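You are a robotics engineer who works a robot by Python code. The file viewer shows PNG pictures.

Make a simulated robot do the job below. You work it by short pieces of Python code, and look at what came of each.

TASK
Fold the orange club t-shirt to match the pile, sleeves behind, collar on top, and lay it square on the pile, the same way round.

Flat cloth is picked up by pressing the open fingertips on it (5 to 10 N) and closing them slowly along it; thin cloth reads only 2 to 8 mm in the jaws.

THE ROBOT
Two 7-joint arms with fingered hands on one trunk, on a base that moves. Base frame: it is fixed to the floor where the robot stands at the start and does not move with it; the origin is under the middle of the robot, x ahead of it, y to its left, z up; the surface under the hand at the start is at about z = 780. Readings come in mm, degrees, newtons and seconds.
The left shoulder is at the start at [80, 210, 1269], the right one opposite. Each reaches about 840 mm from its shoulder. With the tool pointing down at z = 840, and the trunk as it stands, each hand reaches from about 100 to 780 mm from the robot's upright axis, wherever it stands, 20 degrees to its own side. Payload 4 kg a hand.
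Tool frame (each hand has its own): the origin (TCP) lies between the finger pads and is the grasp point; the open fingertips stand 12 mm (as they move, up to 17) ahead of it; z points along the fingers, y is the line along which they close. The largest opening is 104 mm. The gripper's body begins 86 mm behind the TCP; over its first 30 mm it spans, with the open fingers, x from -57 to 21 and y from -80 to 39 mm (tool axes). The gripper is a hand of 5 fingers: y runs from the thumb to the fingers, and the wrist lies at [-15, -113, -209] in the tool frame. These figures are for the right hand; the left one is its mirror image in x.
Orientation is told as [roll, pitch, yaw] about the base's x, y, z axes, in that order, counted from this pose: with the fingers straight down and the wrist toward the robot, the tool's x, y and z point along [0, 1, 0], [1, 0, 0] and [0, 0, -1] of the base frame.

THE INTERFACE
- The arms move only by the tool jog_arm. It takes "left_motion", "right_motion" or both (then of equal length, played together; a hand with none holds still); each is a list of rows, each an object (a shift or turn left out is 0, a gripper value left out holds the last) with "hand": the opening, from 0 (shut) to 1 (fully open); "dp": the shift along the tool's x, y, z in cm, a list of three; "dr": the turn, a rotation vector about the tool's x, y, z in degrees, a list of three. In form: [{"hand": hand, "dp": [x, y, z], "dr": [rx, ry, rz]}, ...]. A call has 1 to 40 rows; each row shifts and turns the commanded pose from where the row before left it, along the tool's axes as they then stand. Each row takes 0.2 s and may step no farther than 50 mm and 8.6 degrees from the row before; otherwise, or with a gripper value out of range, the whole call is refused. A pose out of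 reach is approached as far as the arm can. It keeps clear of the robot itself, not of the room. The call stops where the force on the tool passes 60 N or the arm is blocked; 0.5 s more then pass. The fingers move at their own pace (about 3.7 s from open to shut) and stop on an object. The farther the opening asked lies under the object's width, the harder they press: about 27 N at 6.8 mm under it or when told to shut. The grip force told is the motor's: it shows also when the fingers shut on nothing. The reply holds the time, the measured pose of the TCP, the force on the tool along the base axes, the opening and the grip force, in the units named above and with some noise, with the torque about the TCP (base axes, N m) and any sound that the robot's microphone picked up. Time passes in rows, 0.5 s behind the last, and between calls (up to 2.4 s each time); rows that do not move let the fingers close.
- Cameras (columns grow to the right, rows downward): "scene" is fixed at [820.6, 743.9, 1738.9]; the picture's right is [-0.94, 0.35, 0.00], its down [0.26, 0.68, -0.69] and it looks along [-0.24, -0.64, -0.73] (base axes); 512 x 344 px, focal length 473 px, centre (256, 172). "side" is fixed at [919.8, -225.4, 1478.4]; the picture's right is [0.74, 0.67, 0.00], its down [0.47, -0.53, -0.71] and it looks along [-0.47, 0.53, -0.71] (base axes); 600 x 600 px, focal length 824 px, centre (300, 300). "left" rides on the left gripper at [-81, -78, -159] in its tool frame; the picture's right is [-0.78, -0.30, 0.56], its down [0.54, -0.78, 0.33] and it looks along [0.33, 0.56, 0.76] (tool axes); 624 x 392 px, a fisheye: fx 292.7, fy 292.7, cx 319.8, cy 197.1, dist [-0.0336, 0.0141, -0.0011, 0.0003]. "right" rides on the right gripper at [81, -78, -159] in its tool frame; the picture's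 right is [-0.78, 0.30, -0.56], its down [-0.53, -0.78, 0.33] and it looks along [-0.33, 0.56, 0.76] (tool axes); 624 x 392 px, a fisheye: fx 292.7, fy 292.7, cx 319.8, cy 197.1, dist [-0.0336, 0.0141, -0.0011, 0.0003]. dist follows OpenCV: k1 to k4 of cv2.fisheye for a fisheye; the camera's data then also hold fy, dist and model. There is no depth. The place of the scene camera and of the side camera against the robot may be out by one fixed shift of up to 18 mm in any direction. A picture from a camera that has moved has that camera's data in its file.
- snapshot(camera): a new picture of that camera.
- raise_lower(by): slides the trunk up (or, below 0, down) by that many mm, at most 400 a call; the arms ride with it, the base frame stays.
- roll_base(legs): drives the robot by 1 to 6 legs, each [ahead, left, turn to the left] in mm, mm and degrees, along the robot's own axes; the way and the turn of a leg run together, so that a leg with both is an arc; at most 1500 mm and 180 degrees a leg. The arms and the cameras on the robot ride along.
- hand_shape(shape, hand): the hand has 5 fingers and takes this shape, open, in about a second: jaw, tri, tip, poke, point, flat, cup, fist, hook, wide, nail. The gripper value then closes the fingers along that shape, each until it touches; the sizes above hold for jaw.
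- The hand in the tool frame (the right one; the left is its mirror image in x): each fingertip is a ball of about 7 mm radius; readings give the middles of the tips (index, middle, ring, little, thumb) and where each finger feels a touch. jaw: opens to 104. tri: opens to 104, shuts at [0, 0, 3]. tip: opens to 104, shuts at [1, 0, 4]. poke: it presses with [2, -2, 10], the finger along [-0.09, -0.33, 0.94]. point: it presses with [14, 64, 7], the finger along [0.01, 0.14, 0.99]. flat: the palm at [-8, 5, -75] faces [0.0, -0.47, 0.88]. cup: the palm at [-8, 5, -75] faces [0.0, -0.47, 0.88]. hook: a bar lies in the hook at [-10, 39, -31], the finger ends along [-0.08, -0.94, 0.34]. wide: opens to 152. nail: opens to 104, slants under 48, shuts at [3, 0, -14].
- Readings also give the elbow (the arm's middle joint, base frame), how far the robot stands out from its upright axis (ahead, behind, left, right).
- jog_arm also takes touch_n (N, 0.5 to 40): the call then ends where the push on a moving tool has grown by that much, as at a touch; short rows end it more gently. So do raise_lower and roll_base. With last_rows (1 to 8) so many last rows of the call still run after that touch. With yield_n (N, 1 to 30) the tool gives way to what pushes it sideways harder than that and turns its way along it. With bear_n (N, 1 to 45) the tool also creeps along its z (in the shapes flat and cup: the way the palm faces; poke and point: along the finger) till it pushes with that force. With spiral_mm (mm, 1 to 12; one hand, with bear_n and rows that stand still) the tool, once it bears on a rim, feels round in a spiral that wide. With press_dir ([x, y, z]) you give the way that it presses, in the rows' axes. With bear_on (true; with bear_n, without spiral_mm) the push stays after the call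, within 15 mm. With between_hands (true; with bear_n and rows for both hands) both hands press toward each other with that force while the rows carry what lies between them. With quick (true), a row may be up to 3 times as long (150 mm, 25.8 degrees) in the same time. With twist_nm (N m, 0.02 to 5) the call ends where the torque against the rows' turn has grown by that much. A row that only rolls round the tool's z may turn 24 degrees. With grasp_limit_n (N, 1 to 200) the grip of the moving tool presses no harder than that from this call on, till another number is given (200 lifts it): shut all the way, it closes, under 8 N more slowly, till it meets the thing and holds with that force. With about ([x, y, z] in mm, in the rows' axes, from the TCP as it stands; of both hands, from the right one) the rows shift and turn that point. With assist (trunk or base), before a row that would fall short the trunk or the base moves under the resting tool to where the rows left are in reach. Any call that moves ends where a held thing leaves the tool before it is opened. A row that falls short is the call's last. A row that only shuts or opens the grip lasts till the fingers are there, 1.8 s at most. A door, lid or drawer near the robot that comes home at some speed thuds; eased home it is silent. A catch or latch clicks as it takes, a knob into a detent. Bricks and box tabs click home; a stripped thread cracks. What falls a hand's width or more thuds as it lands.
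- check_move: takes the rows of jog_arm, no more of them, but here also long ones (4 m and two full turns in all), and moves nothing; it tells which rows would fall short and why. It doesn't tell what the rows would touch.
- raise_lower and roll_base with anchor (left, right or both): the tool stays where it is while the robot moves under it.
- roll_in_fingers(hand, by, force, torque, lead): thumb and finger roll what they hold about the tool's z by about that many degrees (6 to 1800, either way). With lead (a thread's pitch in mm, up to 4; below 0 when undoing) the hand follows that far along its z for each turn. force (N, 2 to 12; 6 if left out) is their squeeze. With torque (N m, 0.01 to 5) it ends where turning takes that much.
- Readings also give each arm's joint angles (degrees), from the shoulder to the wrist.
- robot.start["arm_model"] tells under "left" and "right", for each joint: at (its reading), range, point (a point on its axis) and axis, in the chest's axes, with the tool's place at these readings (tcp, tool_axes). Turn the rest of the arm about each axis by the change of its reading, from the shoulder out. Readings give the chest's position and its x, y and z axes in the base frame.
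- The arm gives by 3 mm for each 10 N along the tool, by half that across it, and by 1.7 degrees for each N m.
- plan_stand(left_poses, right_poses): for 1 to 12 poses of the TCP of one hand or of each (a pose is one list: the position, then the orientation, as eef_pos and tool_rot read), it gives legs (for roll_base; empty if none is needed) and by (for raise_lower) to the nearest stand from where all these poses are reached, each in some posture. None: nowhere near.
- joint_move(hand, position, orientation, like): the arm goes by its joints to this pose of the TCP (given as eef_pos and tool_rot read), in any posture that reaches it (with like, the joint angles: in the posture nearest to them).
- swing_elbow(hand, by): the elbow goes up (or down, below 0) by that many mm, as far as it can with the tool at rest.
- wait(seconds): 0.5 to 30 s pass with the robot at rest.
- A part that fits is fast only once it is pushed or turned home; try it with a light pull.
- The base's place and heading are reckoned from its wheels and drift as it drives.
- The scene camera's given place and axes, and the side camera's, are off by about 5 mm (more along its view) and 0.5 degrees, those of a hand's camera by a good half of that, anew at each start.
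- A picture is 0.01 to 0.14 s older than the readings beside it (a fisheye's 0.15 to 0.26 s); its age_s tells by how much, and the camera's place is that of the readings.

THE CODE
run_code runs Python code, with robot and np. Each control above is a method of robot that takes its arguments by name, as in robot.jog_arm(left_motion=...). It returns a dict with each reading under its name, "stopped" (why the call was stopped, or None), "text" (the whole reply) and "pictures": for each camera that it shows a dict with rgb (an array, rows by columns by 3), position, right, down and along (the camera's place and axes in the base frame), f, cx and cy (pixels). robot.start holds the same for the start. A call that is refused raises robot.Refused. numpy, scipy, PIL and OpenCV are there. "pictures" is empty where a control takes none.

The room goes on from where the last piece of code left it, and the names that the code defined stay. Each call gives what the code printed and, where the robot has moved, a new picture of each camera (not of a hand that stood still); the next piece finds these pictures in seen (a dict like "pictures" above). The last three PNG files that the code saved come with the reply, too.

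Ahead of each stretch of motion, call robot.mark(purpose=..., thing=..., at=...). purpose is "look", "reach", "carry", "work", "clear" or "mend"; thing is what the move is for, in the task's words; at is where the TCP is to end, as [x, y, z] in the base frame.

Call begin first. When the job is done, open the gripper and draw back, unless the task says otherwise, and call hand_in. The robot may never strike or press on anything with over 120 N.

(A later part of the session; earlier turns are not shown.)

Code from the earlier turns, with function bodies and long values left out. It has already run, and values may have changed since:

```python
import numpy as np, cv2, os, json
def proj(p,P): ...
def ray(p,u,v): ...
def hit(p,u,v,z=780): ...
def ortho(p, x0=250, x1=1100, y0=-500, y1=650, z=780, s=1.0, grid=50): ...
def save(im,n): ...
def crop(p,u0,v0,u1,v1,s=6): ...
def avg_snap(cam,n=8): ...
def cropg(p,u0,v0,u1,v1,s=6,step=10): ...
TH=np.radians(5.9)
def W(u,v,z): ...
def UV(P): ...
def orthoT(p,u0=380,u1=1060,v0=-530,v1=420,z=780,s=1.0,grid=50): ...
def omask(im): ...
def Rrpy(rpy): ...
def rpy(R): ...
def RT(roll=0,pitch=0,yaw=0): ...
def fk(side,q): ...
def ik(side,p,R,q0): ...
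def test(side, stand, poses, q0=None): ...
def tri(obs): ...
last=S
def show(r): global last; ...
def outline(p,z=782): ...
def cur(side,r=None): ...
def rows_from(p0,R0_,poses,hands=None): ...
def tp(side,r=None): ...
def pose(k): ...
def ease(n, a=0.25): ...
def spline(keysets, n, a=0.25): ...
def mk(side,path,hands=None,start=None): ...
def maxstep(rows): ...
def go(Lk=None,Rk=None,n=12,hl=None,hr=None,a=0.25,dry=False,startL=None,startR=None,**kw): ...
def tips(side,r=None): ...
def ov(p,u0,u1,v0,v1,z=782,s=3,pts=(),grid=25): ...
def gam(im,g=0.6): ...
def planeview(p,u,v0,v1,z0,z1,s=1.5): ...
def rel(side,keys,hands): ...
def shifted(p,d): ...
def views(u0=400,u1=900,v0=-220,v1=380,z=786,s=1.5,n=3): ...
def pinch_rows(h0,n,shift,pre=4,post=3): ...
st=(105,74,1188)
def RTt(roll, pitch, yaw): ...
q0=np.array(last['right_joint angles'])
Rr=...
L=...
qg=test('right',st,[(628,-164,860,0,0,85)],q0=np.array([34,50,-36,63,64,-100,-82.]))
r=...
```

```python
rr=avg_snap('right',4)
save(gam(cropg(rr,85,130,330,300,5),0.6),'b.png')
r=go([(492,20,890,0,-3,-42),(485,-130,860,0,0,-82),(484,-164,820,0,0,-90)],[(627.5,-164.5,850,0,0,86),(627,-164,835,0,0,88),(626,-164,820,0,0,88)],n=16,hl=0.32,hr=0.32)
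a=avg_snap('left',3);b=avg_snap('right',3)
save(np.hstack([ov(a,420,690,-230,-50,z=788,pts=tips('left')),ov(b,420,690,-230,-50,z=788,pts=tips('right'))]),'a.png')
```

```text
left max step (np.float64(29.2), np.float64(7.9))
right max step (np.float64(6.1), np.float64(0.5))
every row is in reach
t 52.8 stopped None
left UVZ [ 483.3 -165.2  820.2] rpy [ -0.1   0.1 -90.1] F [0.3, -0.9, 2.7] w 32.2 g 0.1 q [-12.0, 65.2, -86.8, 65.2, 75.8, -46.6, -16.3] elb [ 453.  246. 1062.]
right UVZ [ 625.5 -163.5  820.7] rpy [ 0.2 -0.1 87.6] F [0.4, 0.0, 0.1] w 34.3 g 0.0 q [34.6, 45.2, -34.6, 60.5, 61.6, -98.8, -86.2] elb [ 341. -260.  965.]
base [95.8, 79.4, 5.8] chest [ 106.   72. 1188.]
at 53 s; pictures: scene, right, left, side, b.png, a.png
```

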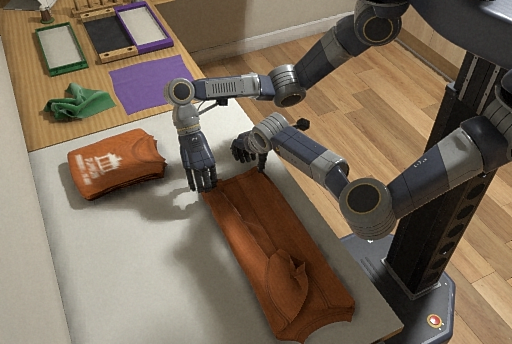

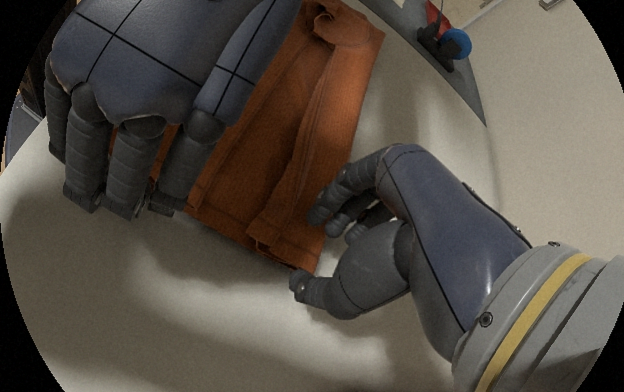

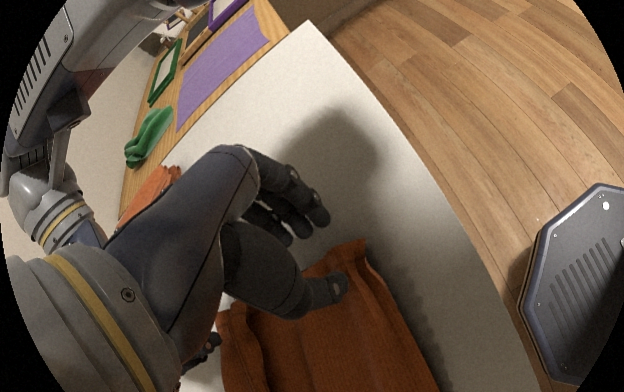

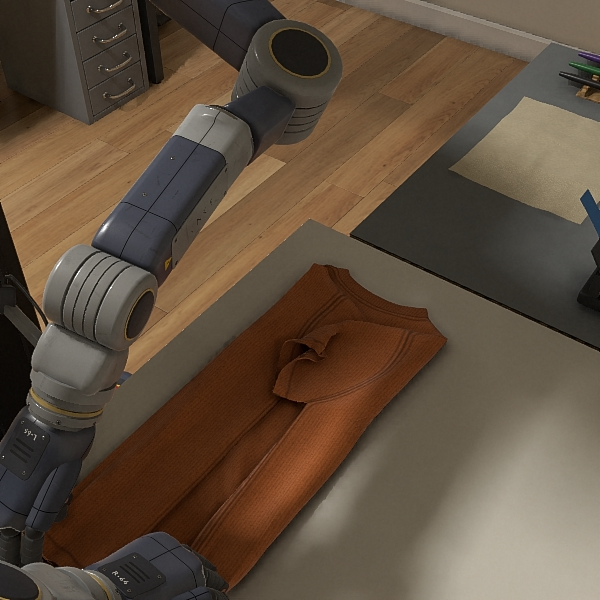

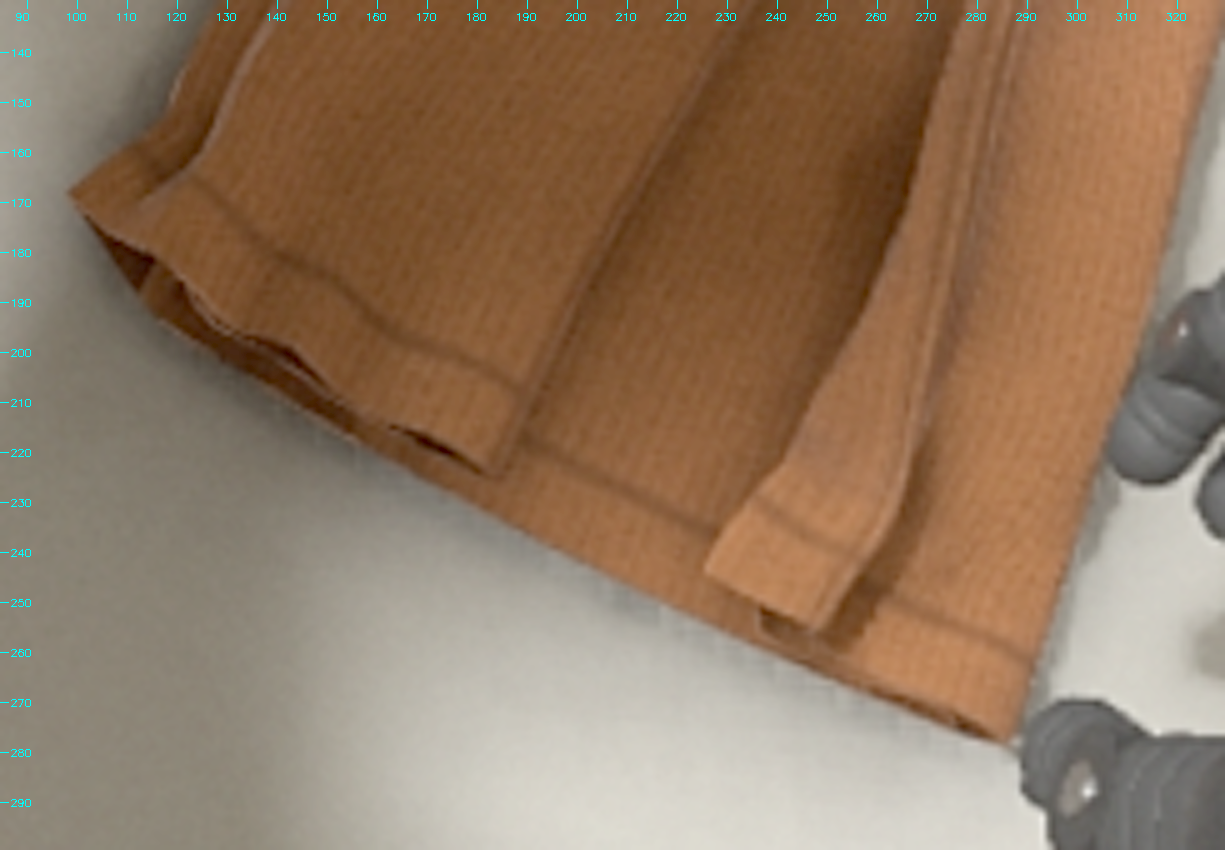

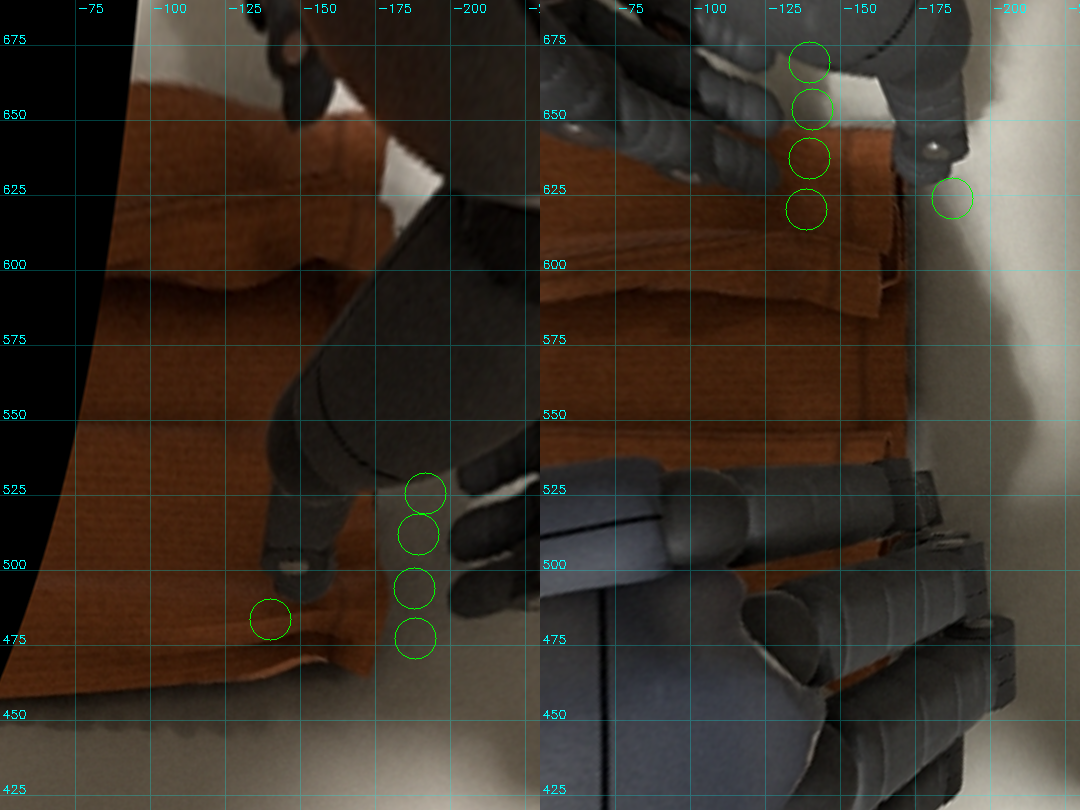

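```python
r=go([(484,-164,797,0,2,-90)],[(625,-163,797,0,-2,88)],n=4,a=0)
r=robot.jog_arm(left_motion=pinch_rows(0.32,6,-12),right_motion=pinch_rows(0.32,6,12),bear_n=7);show(r)
print(r['left_fingertips'],r['right_fingertips'])
a=avg_snap('left',3);b=avg_snap('right',3)
save(np.hstack([gam(crop(a,240,170,420,340,4)),gam(crop(b,170,170,370,340,4))]),'a.png')
```

```text
left max step (np.float64(5.8), np.float64(0.5))
right max step (np.float64(5.9), np.float64(0.5))
every row is in reach
t 54.8 stopped None
left UVZ [ 483.7 -163.2  797.7] rpy [ -0.2   1.8 -90.1] F [-0.6, -2.2, 2.8] w 32.2 g 0.0 q [-13.6, 63.5, -87.0, 61.9, 75.5, -46.1, -17.9] elb [ 448.  239. 1054.]
right UVZ [ 625.6 -163.4  796.5] rpy [-0.2 -1.9 88.2] F [0.0, 0.3, 0.6] w 34.3 g 0.1 q [34.4, 43.9, -34.2, 56.6, 62.0, -96.3, -90.8] elb [ 336. -257.  961.]
base [95.8, 79.4, 5.8] chest [ 106.   72. 1188.]
t 57.9 stopped None
left UVZ [ 483.5 -151.6  795.1] rpy [ -0.2   1.7 -90.1] F [0.0, -3.2, 8.2] w 0.0 g 27.3 q [-11.3, 62.6, -87.4, 63.8, 74.8, -46.2, -18.3] elb [ 448.  250. 1050.]
right UVZ [ 626.4 -150.2  794.7] rpy [-0.4 -2.  88.1] F [1.4, -1.3, 6.6] w 0.0 g 26.9 q [33.1, 43.2, -34.2, 57.1, 61.8, -95.2, -89.9] elb [ 337. -252.  959.]
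base [95.8, 79.3, 5.8] chest [ 104.   73. 1189.]
[[-6.5, 6.2, 5.4], [11.9, 6.9, 4.3], [27.6, 0.0, 0.5], [41.7, 1.0, -12.3], [0.3, -7.3, 4.5]] [[6.6, 5.9, 4.8], [-8.8, 3.6, 5.0], [-28.5, 0.2, 0.0], [-43.7, 1.4, -12.2], [1.7, -7.1, 3.6]]
at 58 s; pictures: scene, right, left, side, a.png
```

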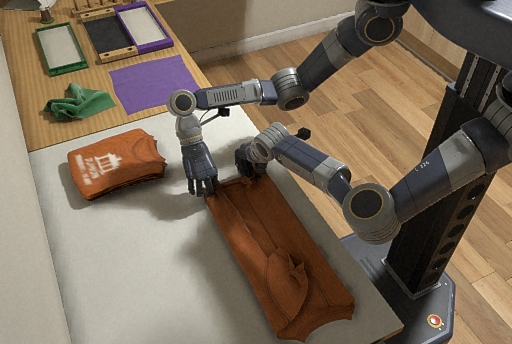

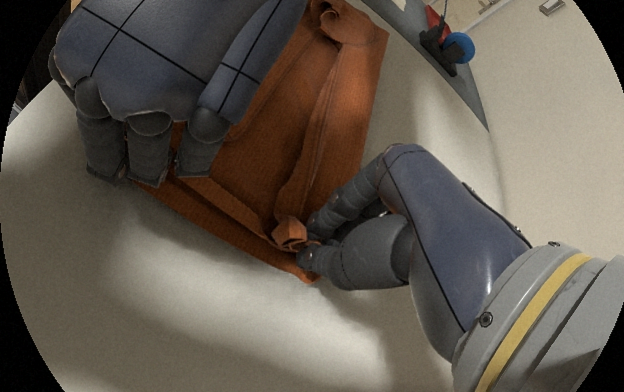

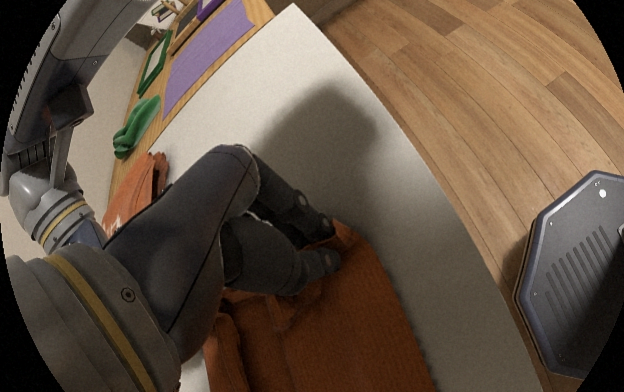

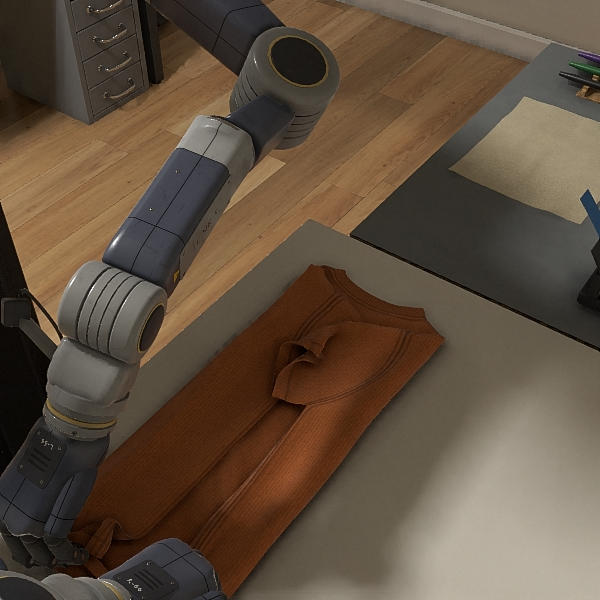

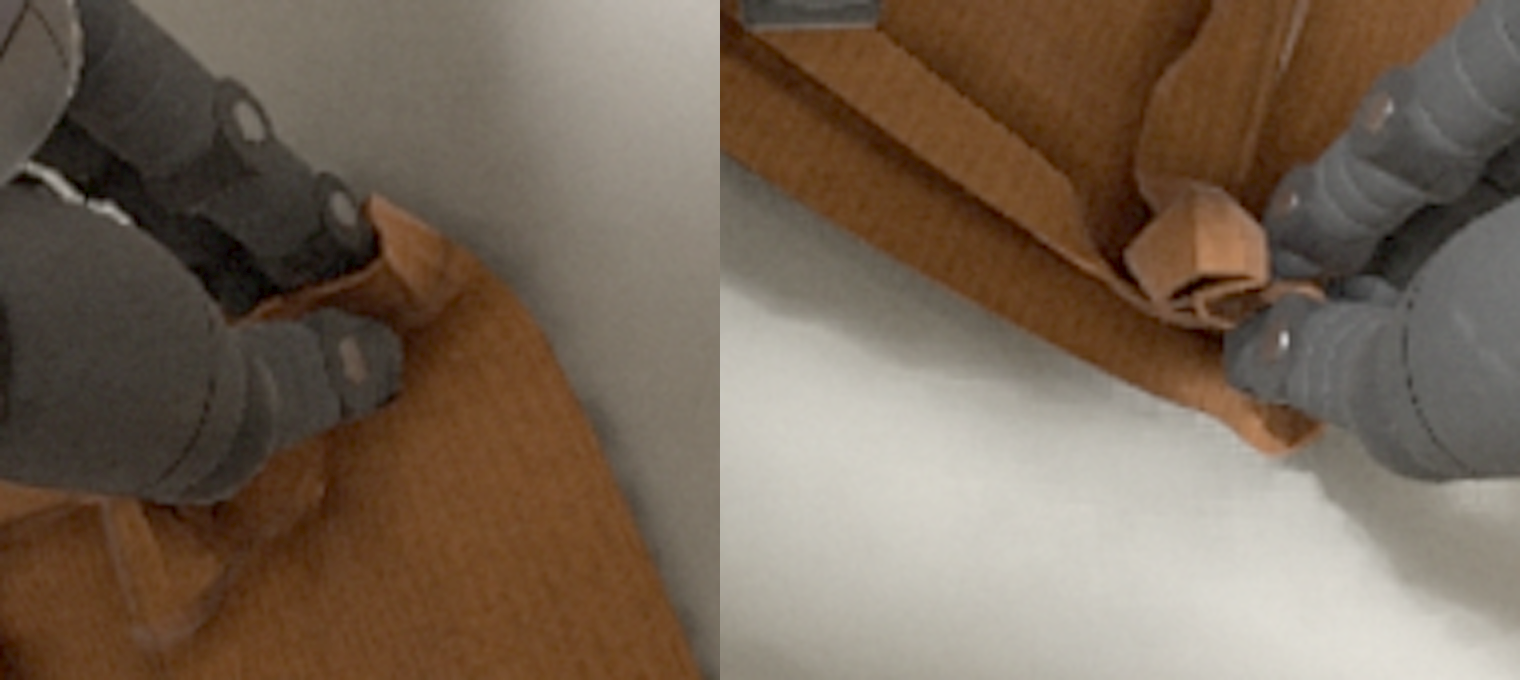

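```python
robot.mark(purpose='work',thing='orange club t-shirt',at=list(W(483,270,820)))
r=go([(483,-140,825,0,1,-90),(482.5,-85,885,0,-2,-90)],[(627,-139,825,0,-2,88),(627.5,-84,885,0,-3,88)],n=8)
a=avg_snap('left',3);b=avg_snap('right',3)
save(np.hstack([gam(crop(a,200,150,460,392,3)),gam(crop(b,110,150,370,392,3))]),'a.png')
```

```text
left max step (np.float64(17.6), np.float64(0.7))
right max step (np.float64(17.6), np.float64(0.3))
every row is in reach
t 60.1 stopped None
left UVZ [482.8 -83.8 881.4] rpy [  0.3  -1.8 -90. ] F [0.5, -1.8, -1.9] w 0.0 g 27.1 q [6.8, 67.0, -86.4, 86.8, 74.8, -53.9, -13.5] elb [ 455.  335. 1070.]
right UVZ [627.  -83.8 881.1] rpy [ 0.  -3.  88.1] F [0.9, 0.4, -0.9] w 0.0 g 27.1 q [26.8, 46.3, -32.0, 69.6, 64.4, -100.6, -72.3] elb [ 360. -239.  969.]
base [95.8, 79.4, 5.8] chest [ 106.   73. 1188.]
at 60 s; pictures: scene, right, left, side, a.png
```

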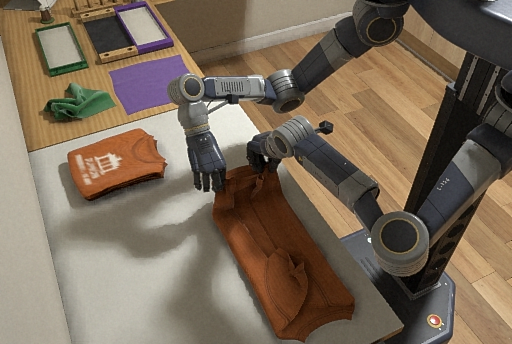

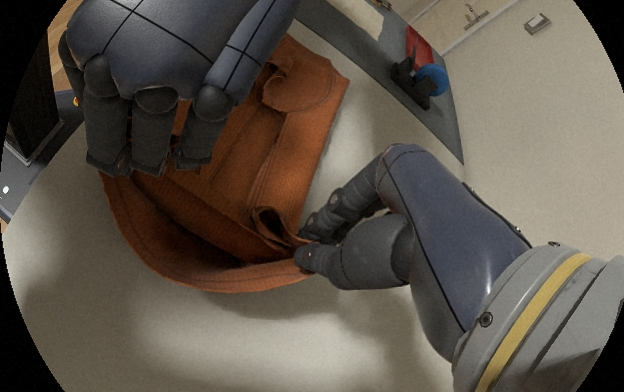

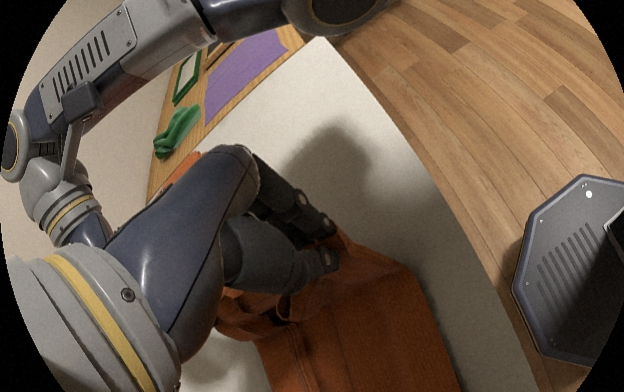

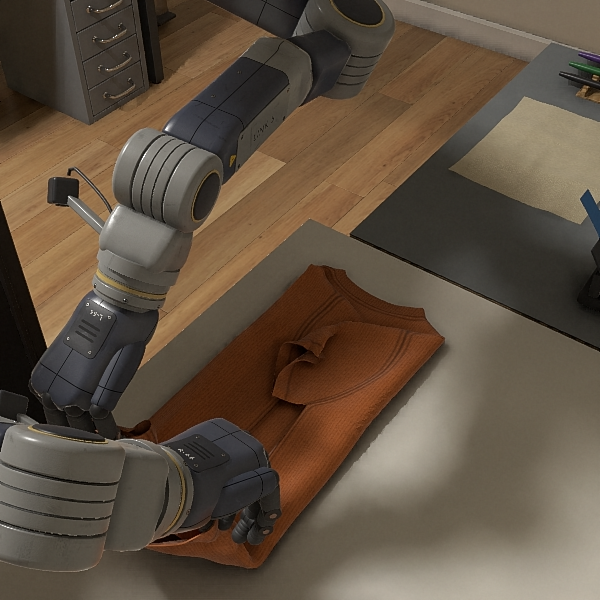

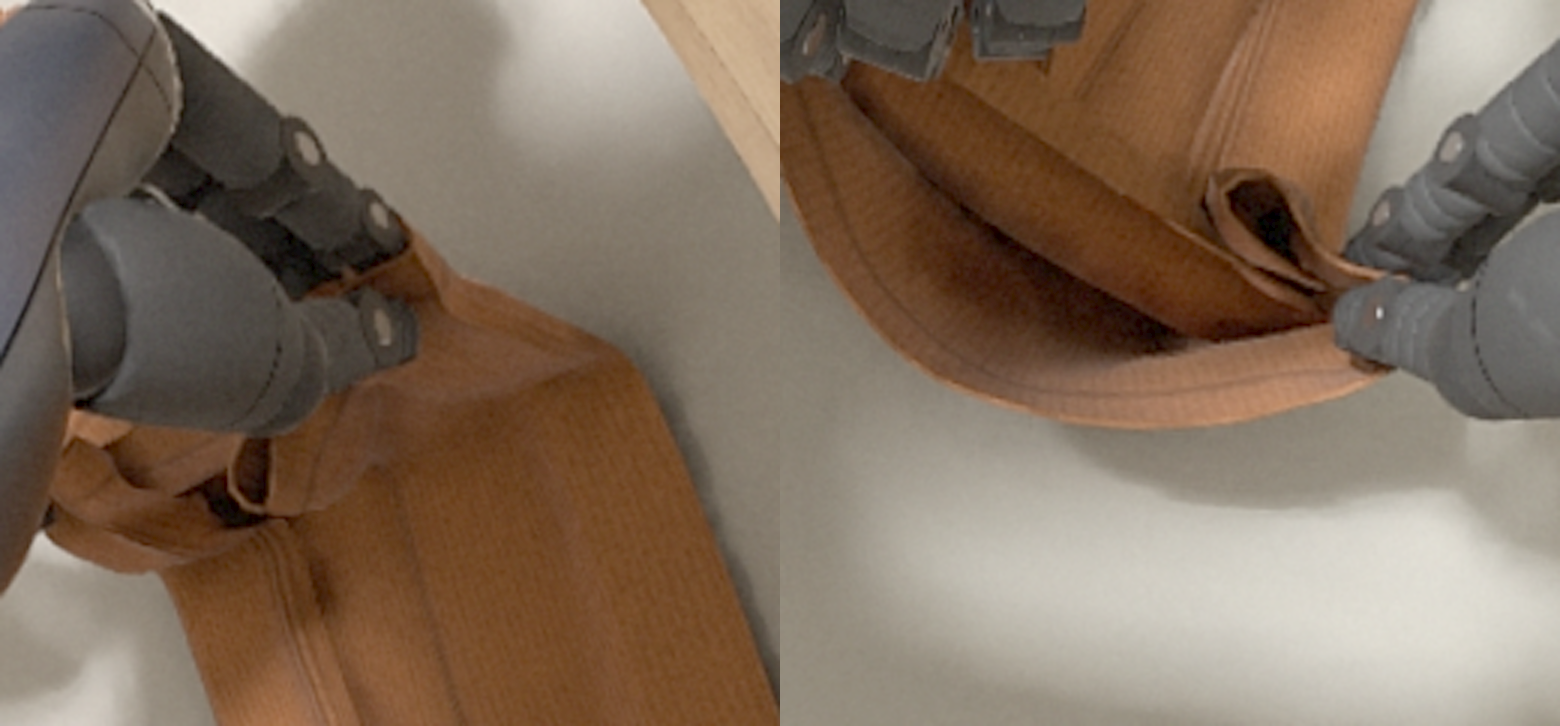

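```python
prof=[(-10,948),(65,975),(130,945),(200,880),(250,836)]
pl=[-6,-11,-15,-19,-22]
r=go([(483,v,z,0,p,-90) for (v,z),p in zip(prof,pl)],[(628,v,z,0,p,88) for (v,z),p in zip(prof,[-3,-2,0,2,3])],n=24,a=0.2)
a,b=views(u0=400,u1=750,v0=-50,v1=380,s=2.5,z=795)
```

```text
left max step (np.float64(21.2), np.float64(1.3))
right max step (np.float64(21.2), np.float64(0.6))
every row is in reach
t 66.0 stopped None
left UVZ [483.  250.5 835.5] rpy [  0.  -22.1 -90. ] F [1.1, -2.6, -0.2] w 0.0 g 26.9 q [79.8, 47.0, -91.6, 88.9, 105.9, -79.8, -86.2] elb [203. 503. 985.]
right UVZ [627.3 249.4 836.6] rpy [ 0.1  2.8 88. ] F [2.3, -0.3, 0.8] w 0.0 g 27.1 q [-19.6, 59.7, -38.0, 39.3, 57.7, -68.9, -50.0] elb [ 423.  -65. 1024.]
base [95.8, 79.4, 5.8] chest [ 105.   75. 1189.]
at 66 s; pictures: scene, right, left, side, a.png, b.png
```

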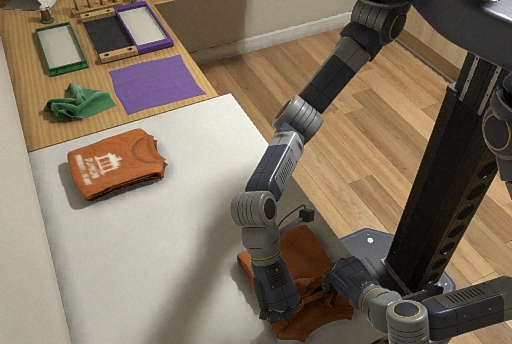

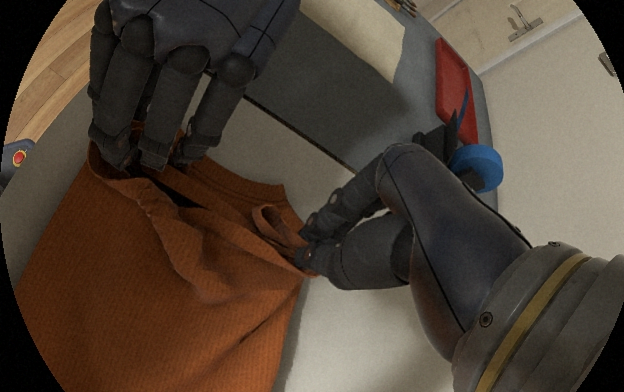

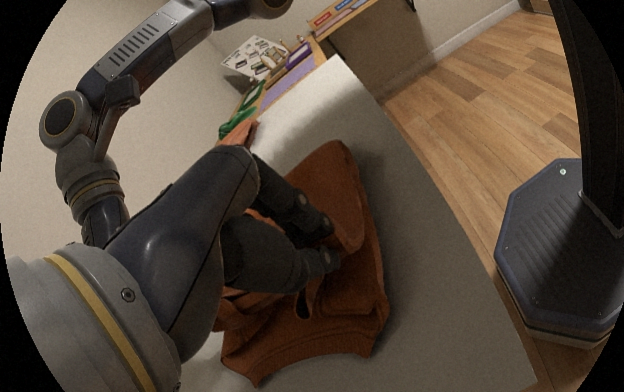

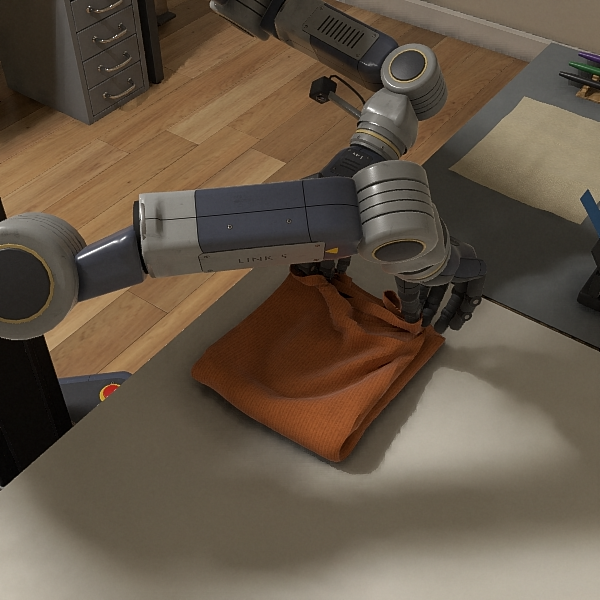

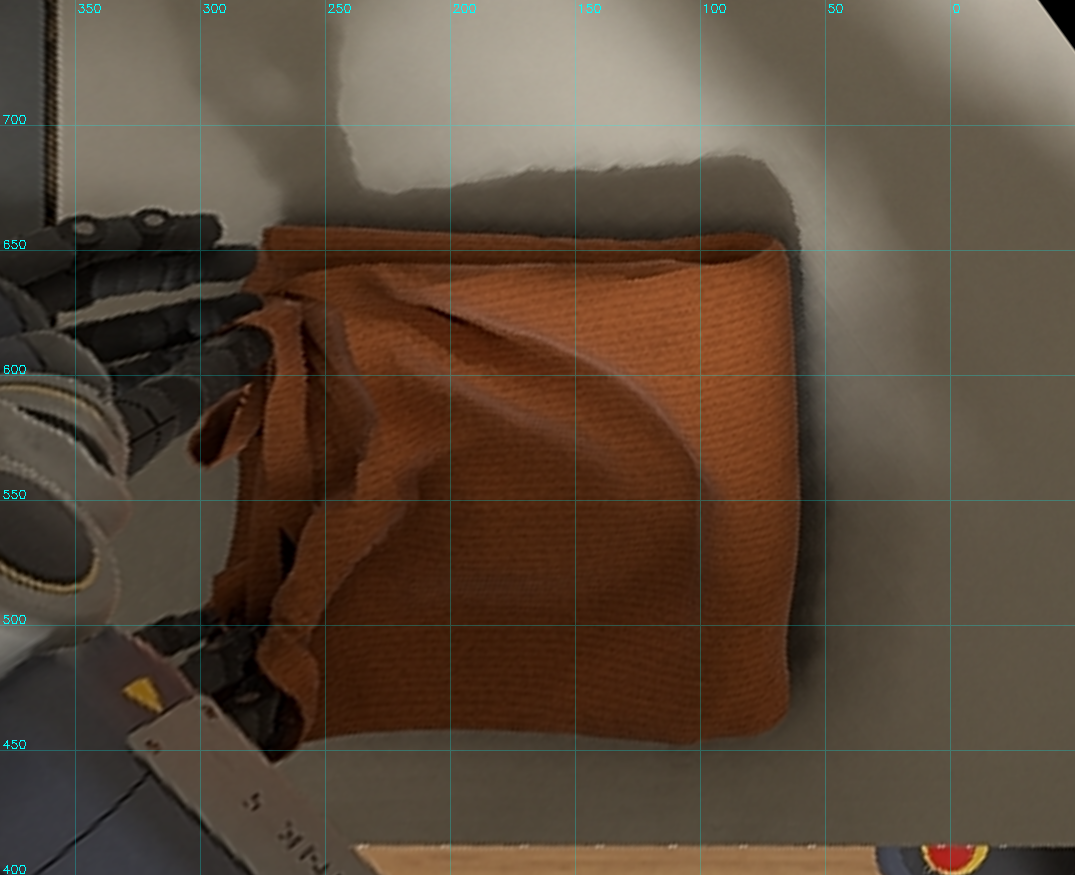

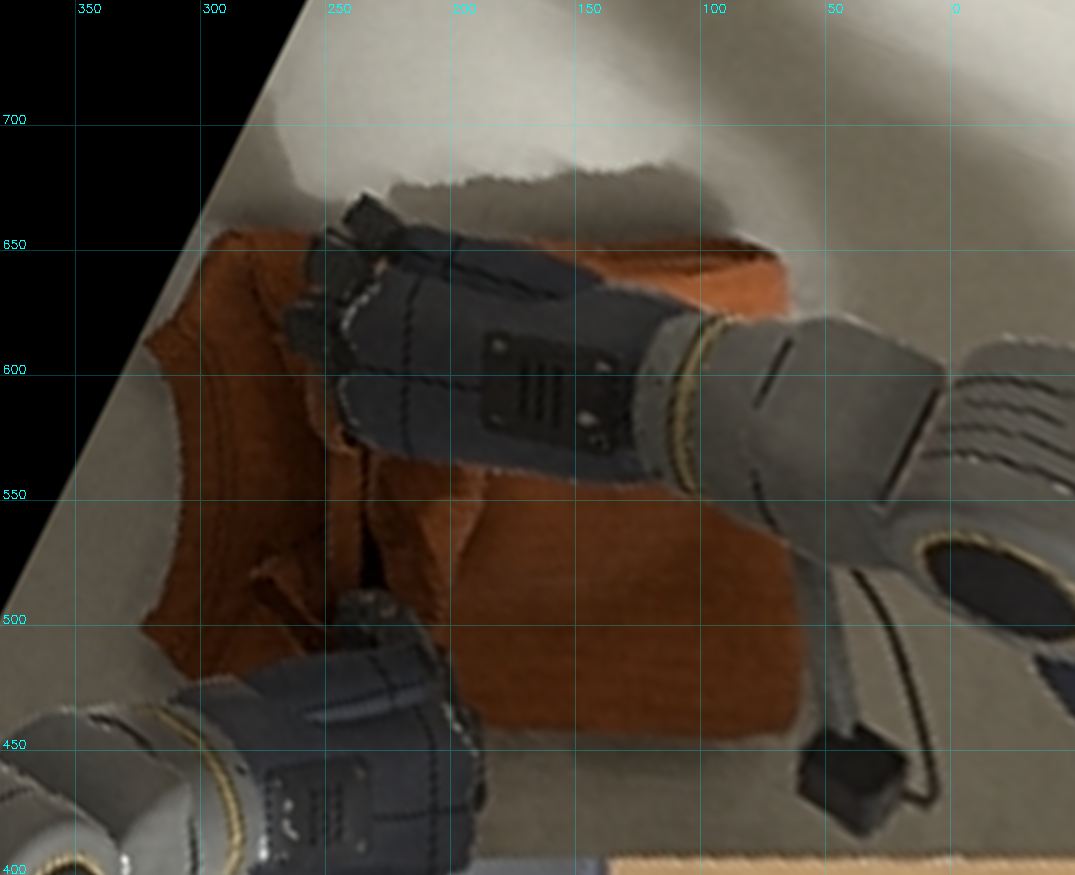

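```python
r=go([(481,270,820,0,-24,-90)],[(633,270,820,0,3,88)],n=4,a=0)
robot.mark(purpose='clear',thing='orange club t-shirt',at=list(W(481,310,885)))
kl=[(0,2,0,0,1,0),(0,4,0,0,3,0),(0,7,0,0,5,0),(0,11,0,0,8,0),(0,16,0,0,11,0),(0,23,-1,0,13,0),(0,32,-2,0,15,0),(0,42,-1,0,16,0),(0,51,8,0,17,0),(0,55,26,0,18,0),(0,50,48,0,20,3),(0,35,68,0,22,8)]
kr=[(0,2,0,0,0,0),(0,4,0,0,0,0),(0,7,0,0,0,0),(0,11,-1,0,-1,0),(0,16,-2,0,-1,0),(0,23,-4,0,-2,0),(0,32,-5,0,-2,0),(0,42,-4,0,-3,0),(0,51,6,0,-3,0),(0,53,26,0,-3,0),(0,45,48,0,-3,0),(0,25,68,0,-3,0)]
print(robot.check_move(left_motion=rel('left',kl,[0.32]*12),right_motion=rel('right',kr,[0.32]*12))['text'][:400])
```

```text
left max step (np.float64(6.3), np.float64(0.5))
right max step (np.float64(6.8), np.float64(0.1))
every row is in reach
t 67.3 stopped None
left UVZ [480.5 269.5 819.9] rpy [  0.2 -24.2 -90.1] F [2.8, -3.1, -1.6] w 0.0 g 26.7 q [81.6, 45.6, -91.4, 84.0, 107.3, -82.8, -92.3] elb [195. 499. 979.]
right UVZ [633.2 270.3 819.5] rpy [-0.1  3.2 88. ] F [-0.8, -0.6, 0.4] w 0.0 g 27.0 q [-24.8, 62.9, -36.8, 28.5, 58.9, -64.3, -53.8] elb [ 423.  -40. 1038.]
base [95.8, 79.4, 5.8] chest [ 105.   75. 1189.]
every row is in reach
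left fingertips at the last pose, as now bent (base frame): [[442.0, 344.0, 883.0], [458.0, 347.0, 882.0], [474.0, 359.0, 887.0], [488.0, 361.0, 900.0], [446.0, 358.0, 883.0]]
right fingertips at the last pose, as now bent (base frame): [[592.0, 364.0, 882.0], [606.0, 362.0, 882.0], [628.0, 360.0, 887.0], [642.0, 364.0, 899.0], [598.0, 351.0, 883.0]]
at 67 s; pictures: scene, right, left, side
```

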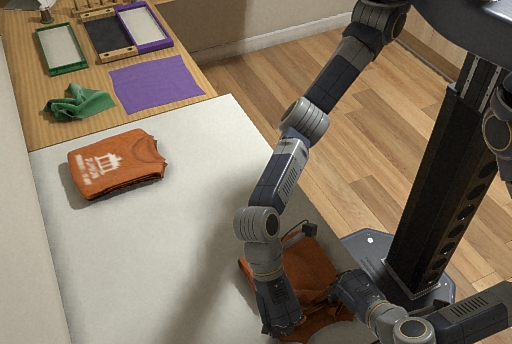

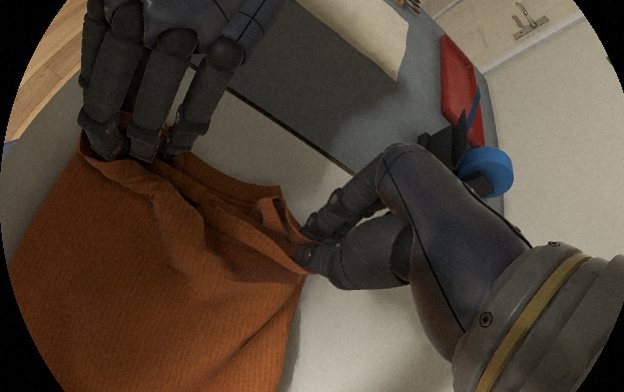

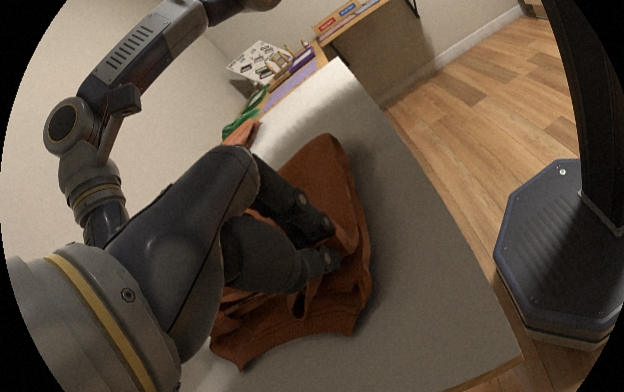

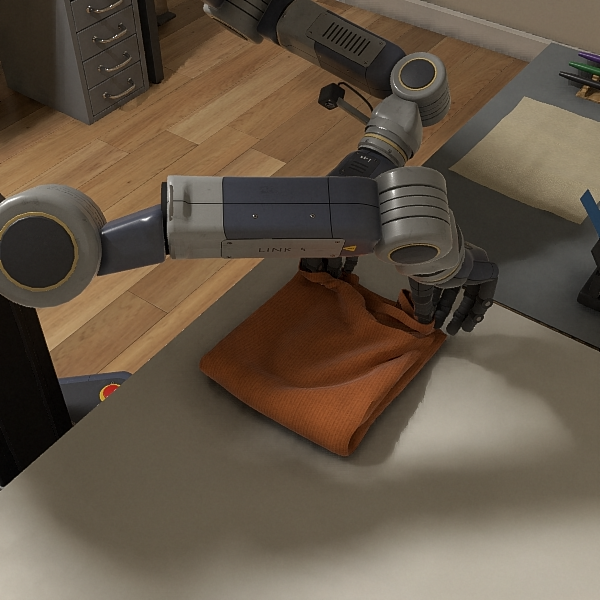

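```python
r=robot.jog_arm(left_motion=rel('left',kl,[0.32]*12),right_motion=rel('right',kr,[0.32]*12));show(r)
a,b=views(u0=400,u1=750,v0=-50,v1=380,s=2.5,z=800)
rr=avg_snap('right',4)
save(gam(cropg(rr,0,150,340,392,4),0.6),'c.png')
```

```text
t 70.3 stopped None
left UVZ [481.2 303.6 888.3] rpy [  0.1  -2.2 -82.1] F [0.2, -1.6, -2.1] w 33.1 g 0.1 q [80.8, 61.4, -88.4, 103.8, 96.6, -78.7, -62.4] elb [ 206.  546. 1044.]
right UVZ [633.5 294.9 887.1] rpy [ 0.   0.3 88.1] F [0.4, -1.1, 0.0] w 34.3 g 0.0 q [-25.6, 67.6, -34.9, 31.9, 59.0, -68.8, -49.3] elb [ 432.  -31. 1059.]
base [95.8, 79.3, 5.8] chest [ 105.   76. 1188.]
at 70 s; pictures: scene, right, left, side, a.png, b.png, c.png
```

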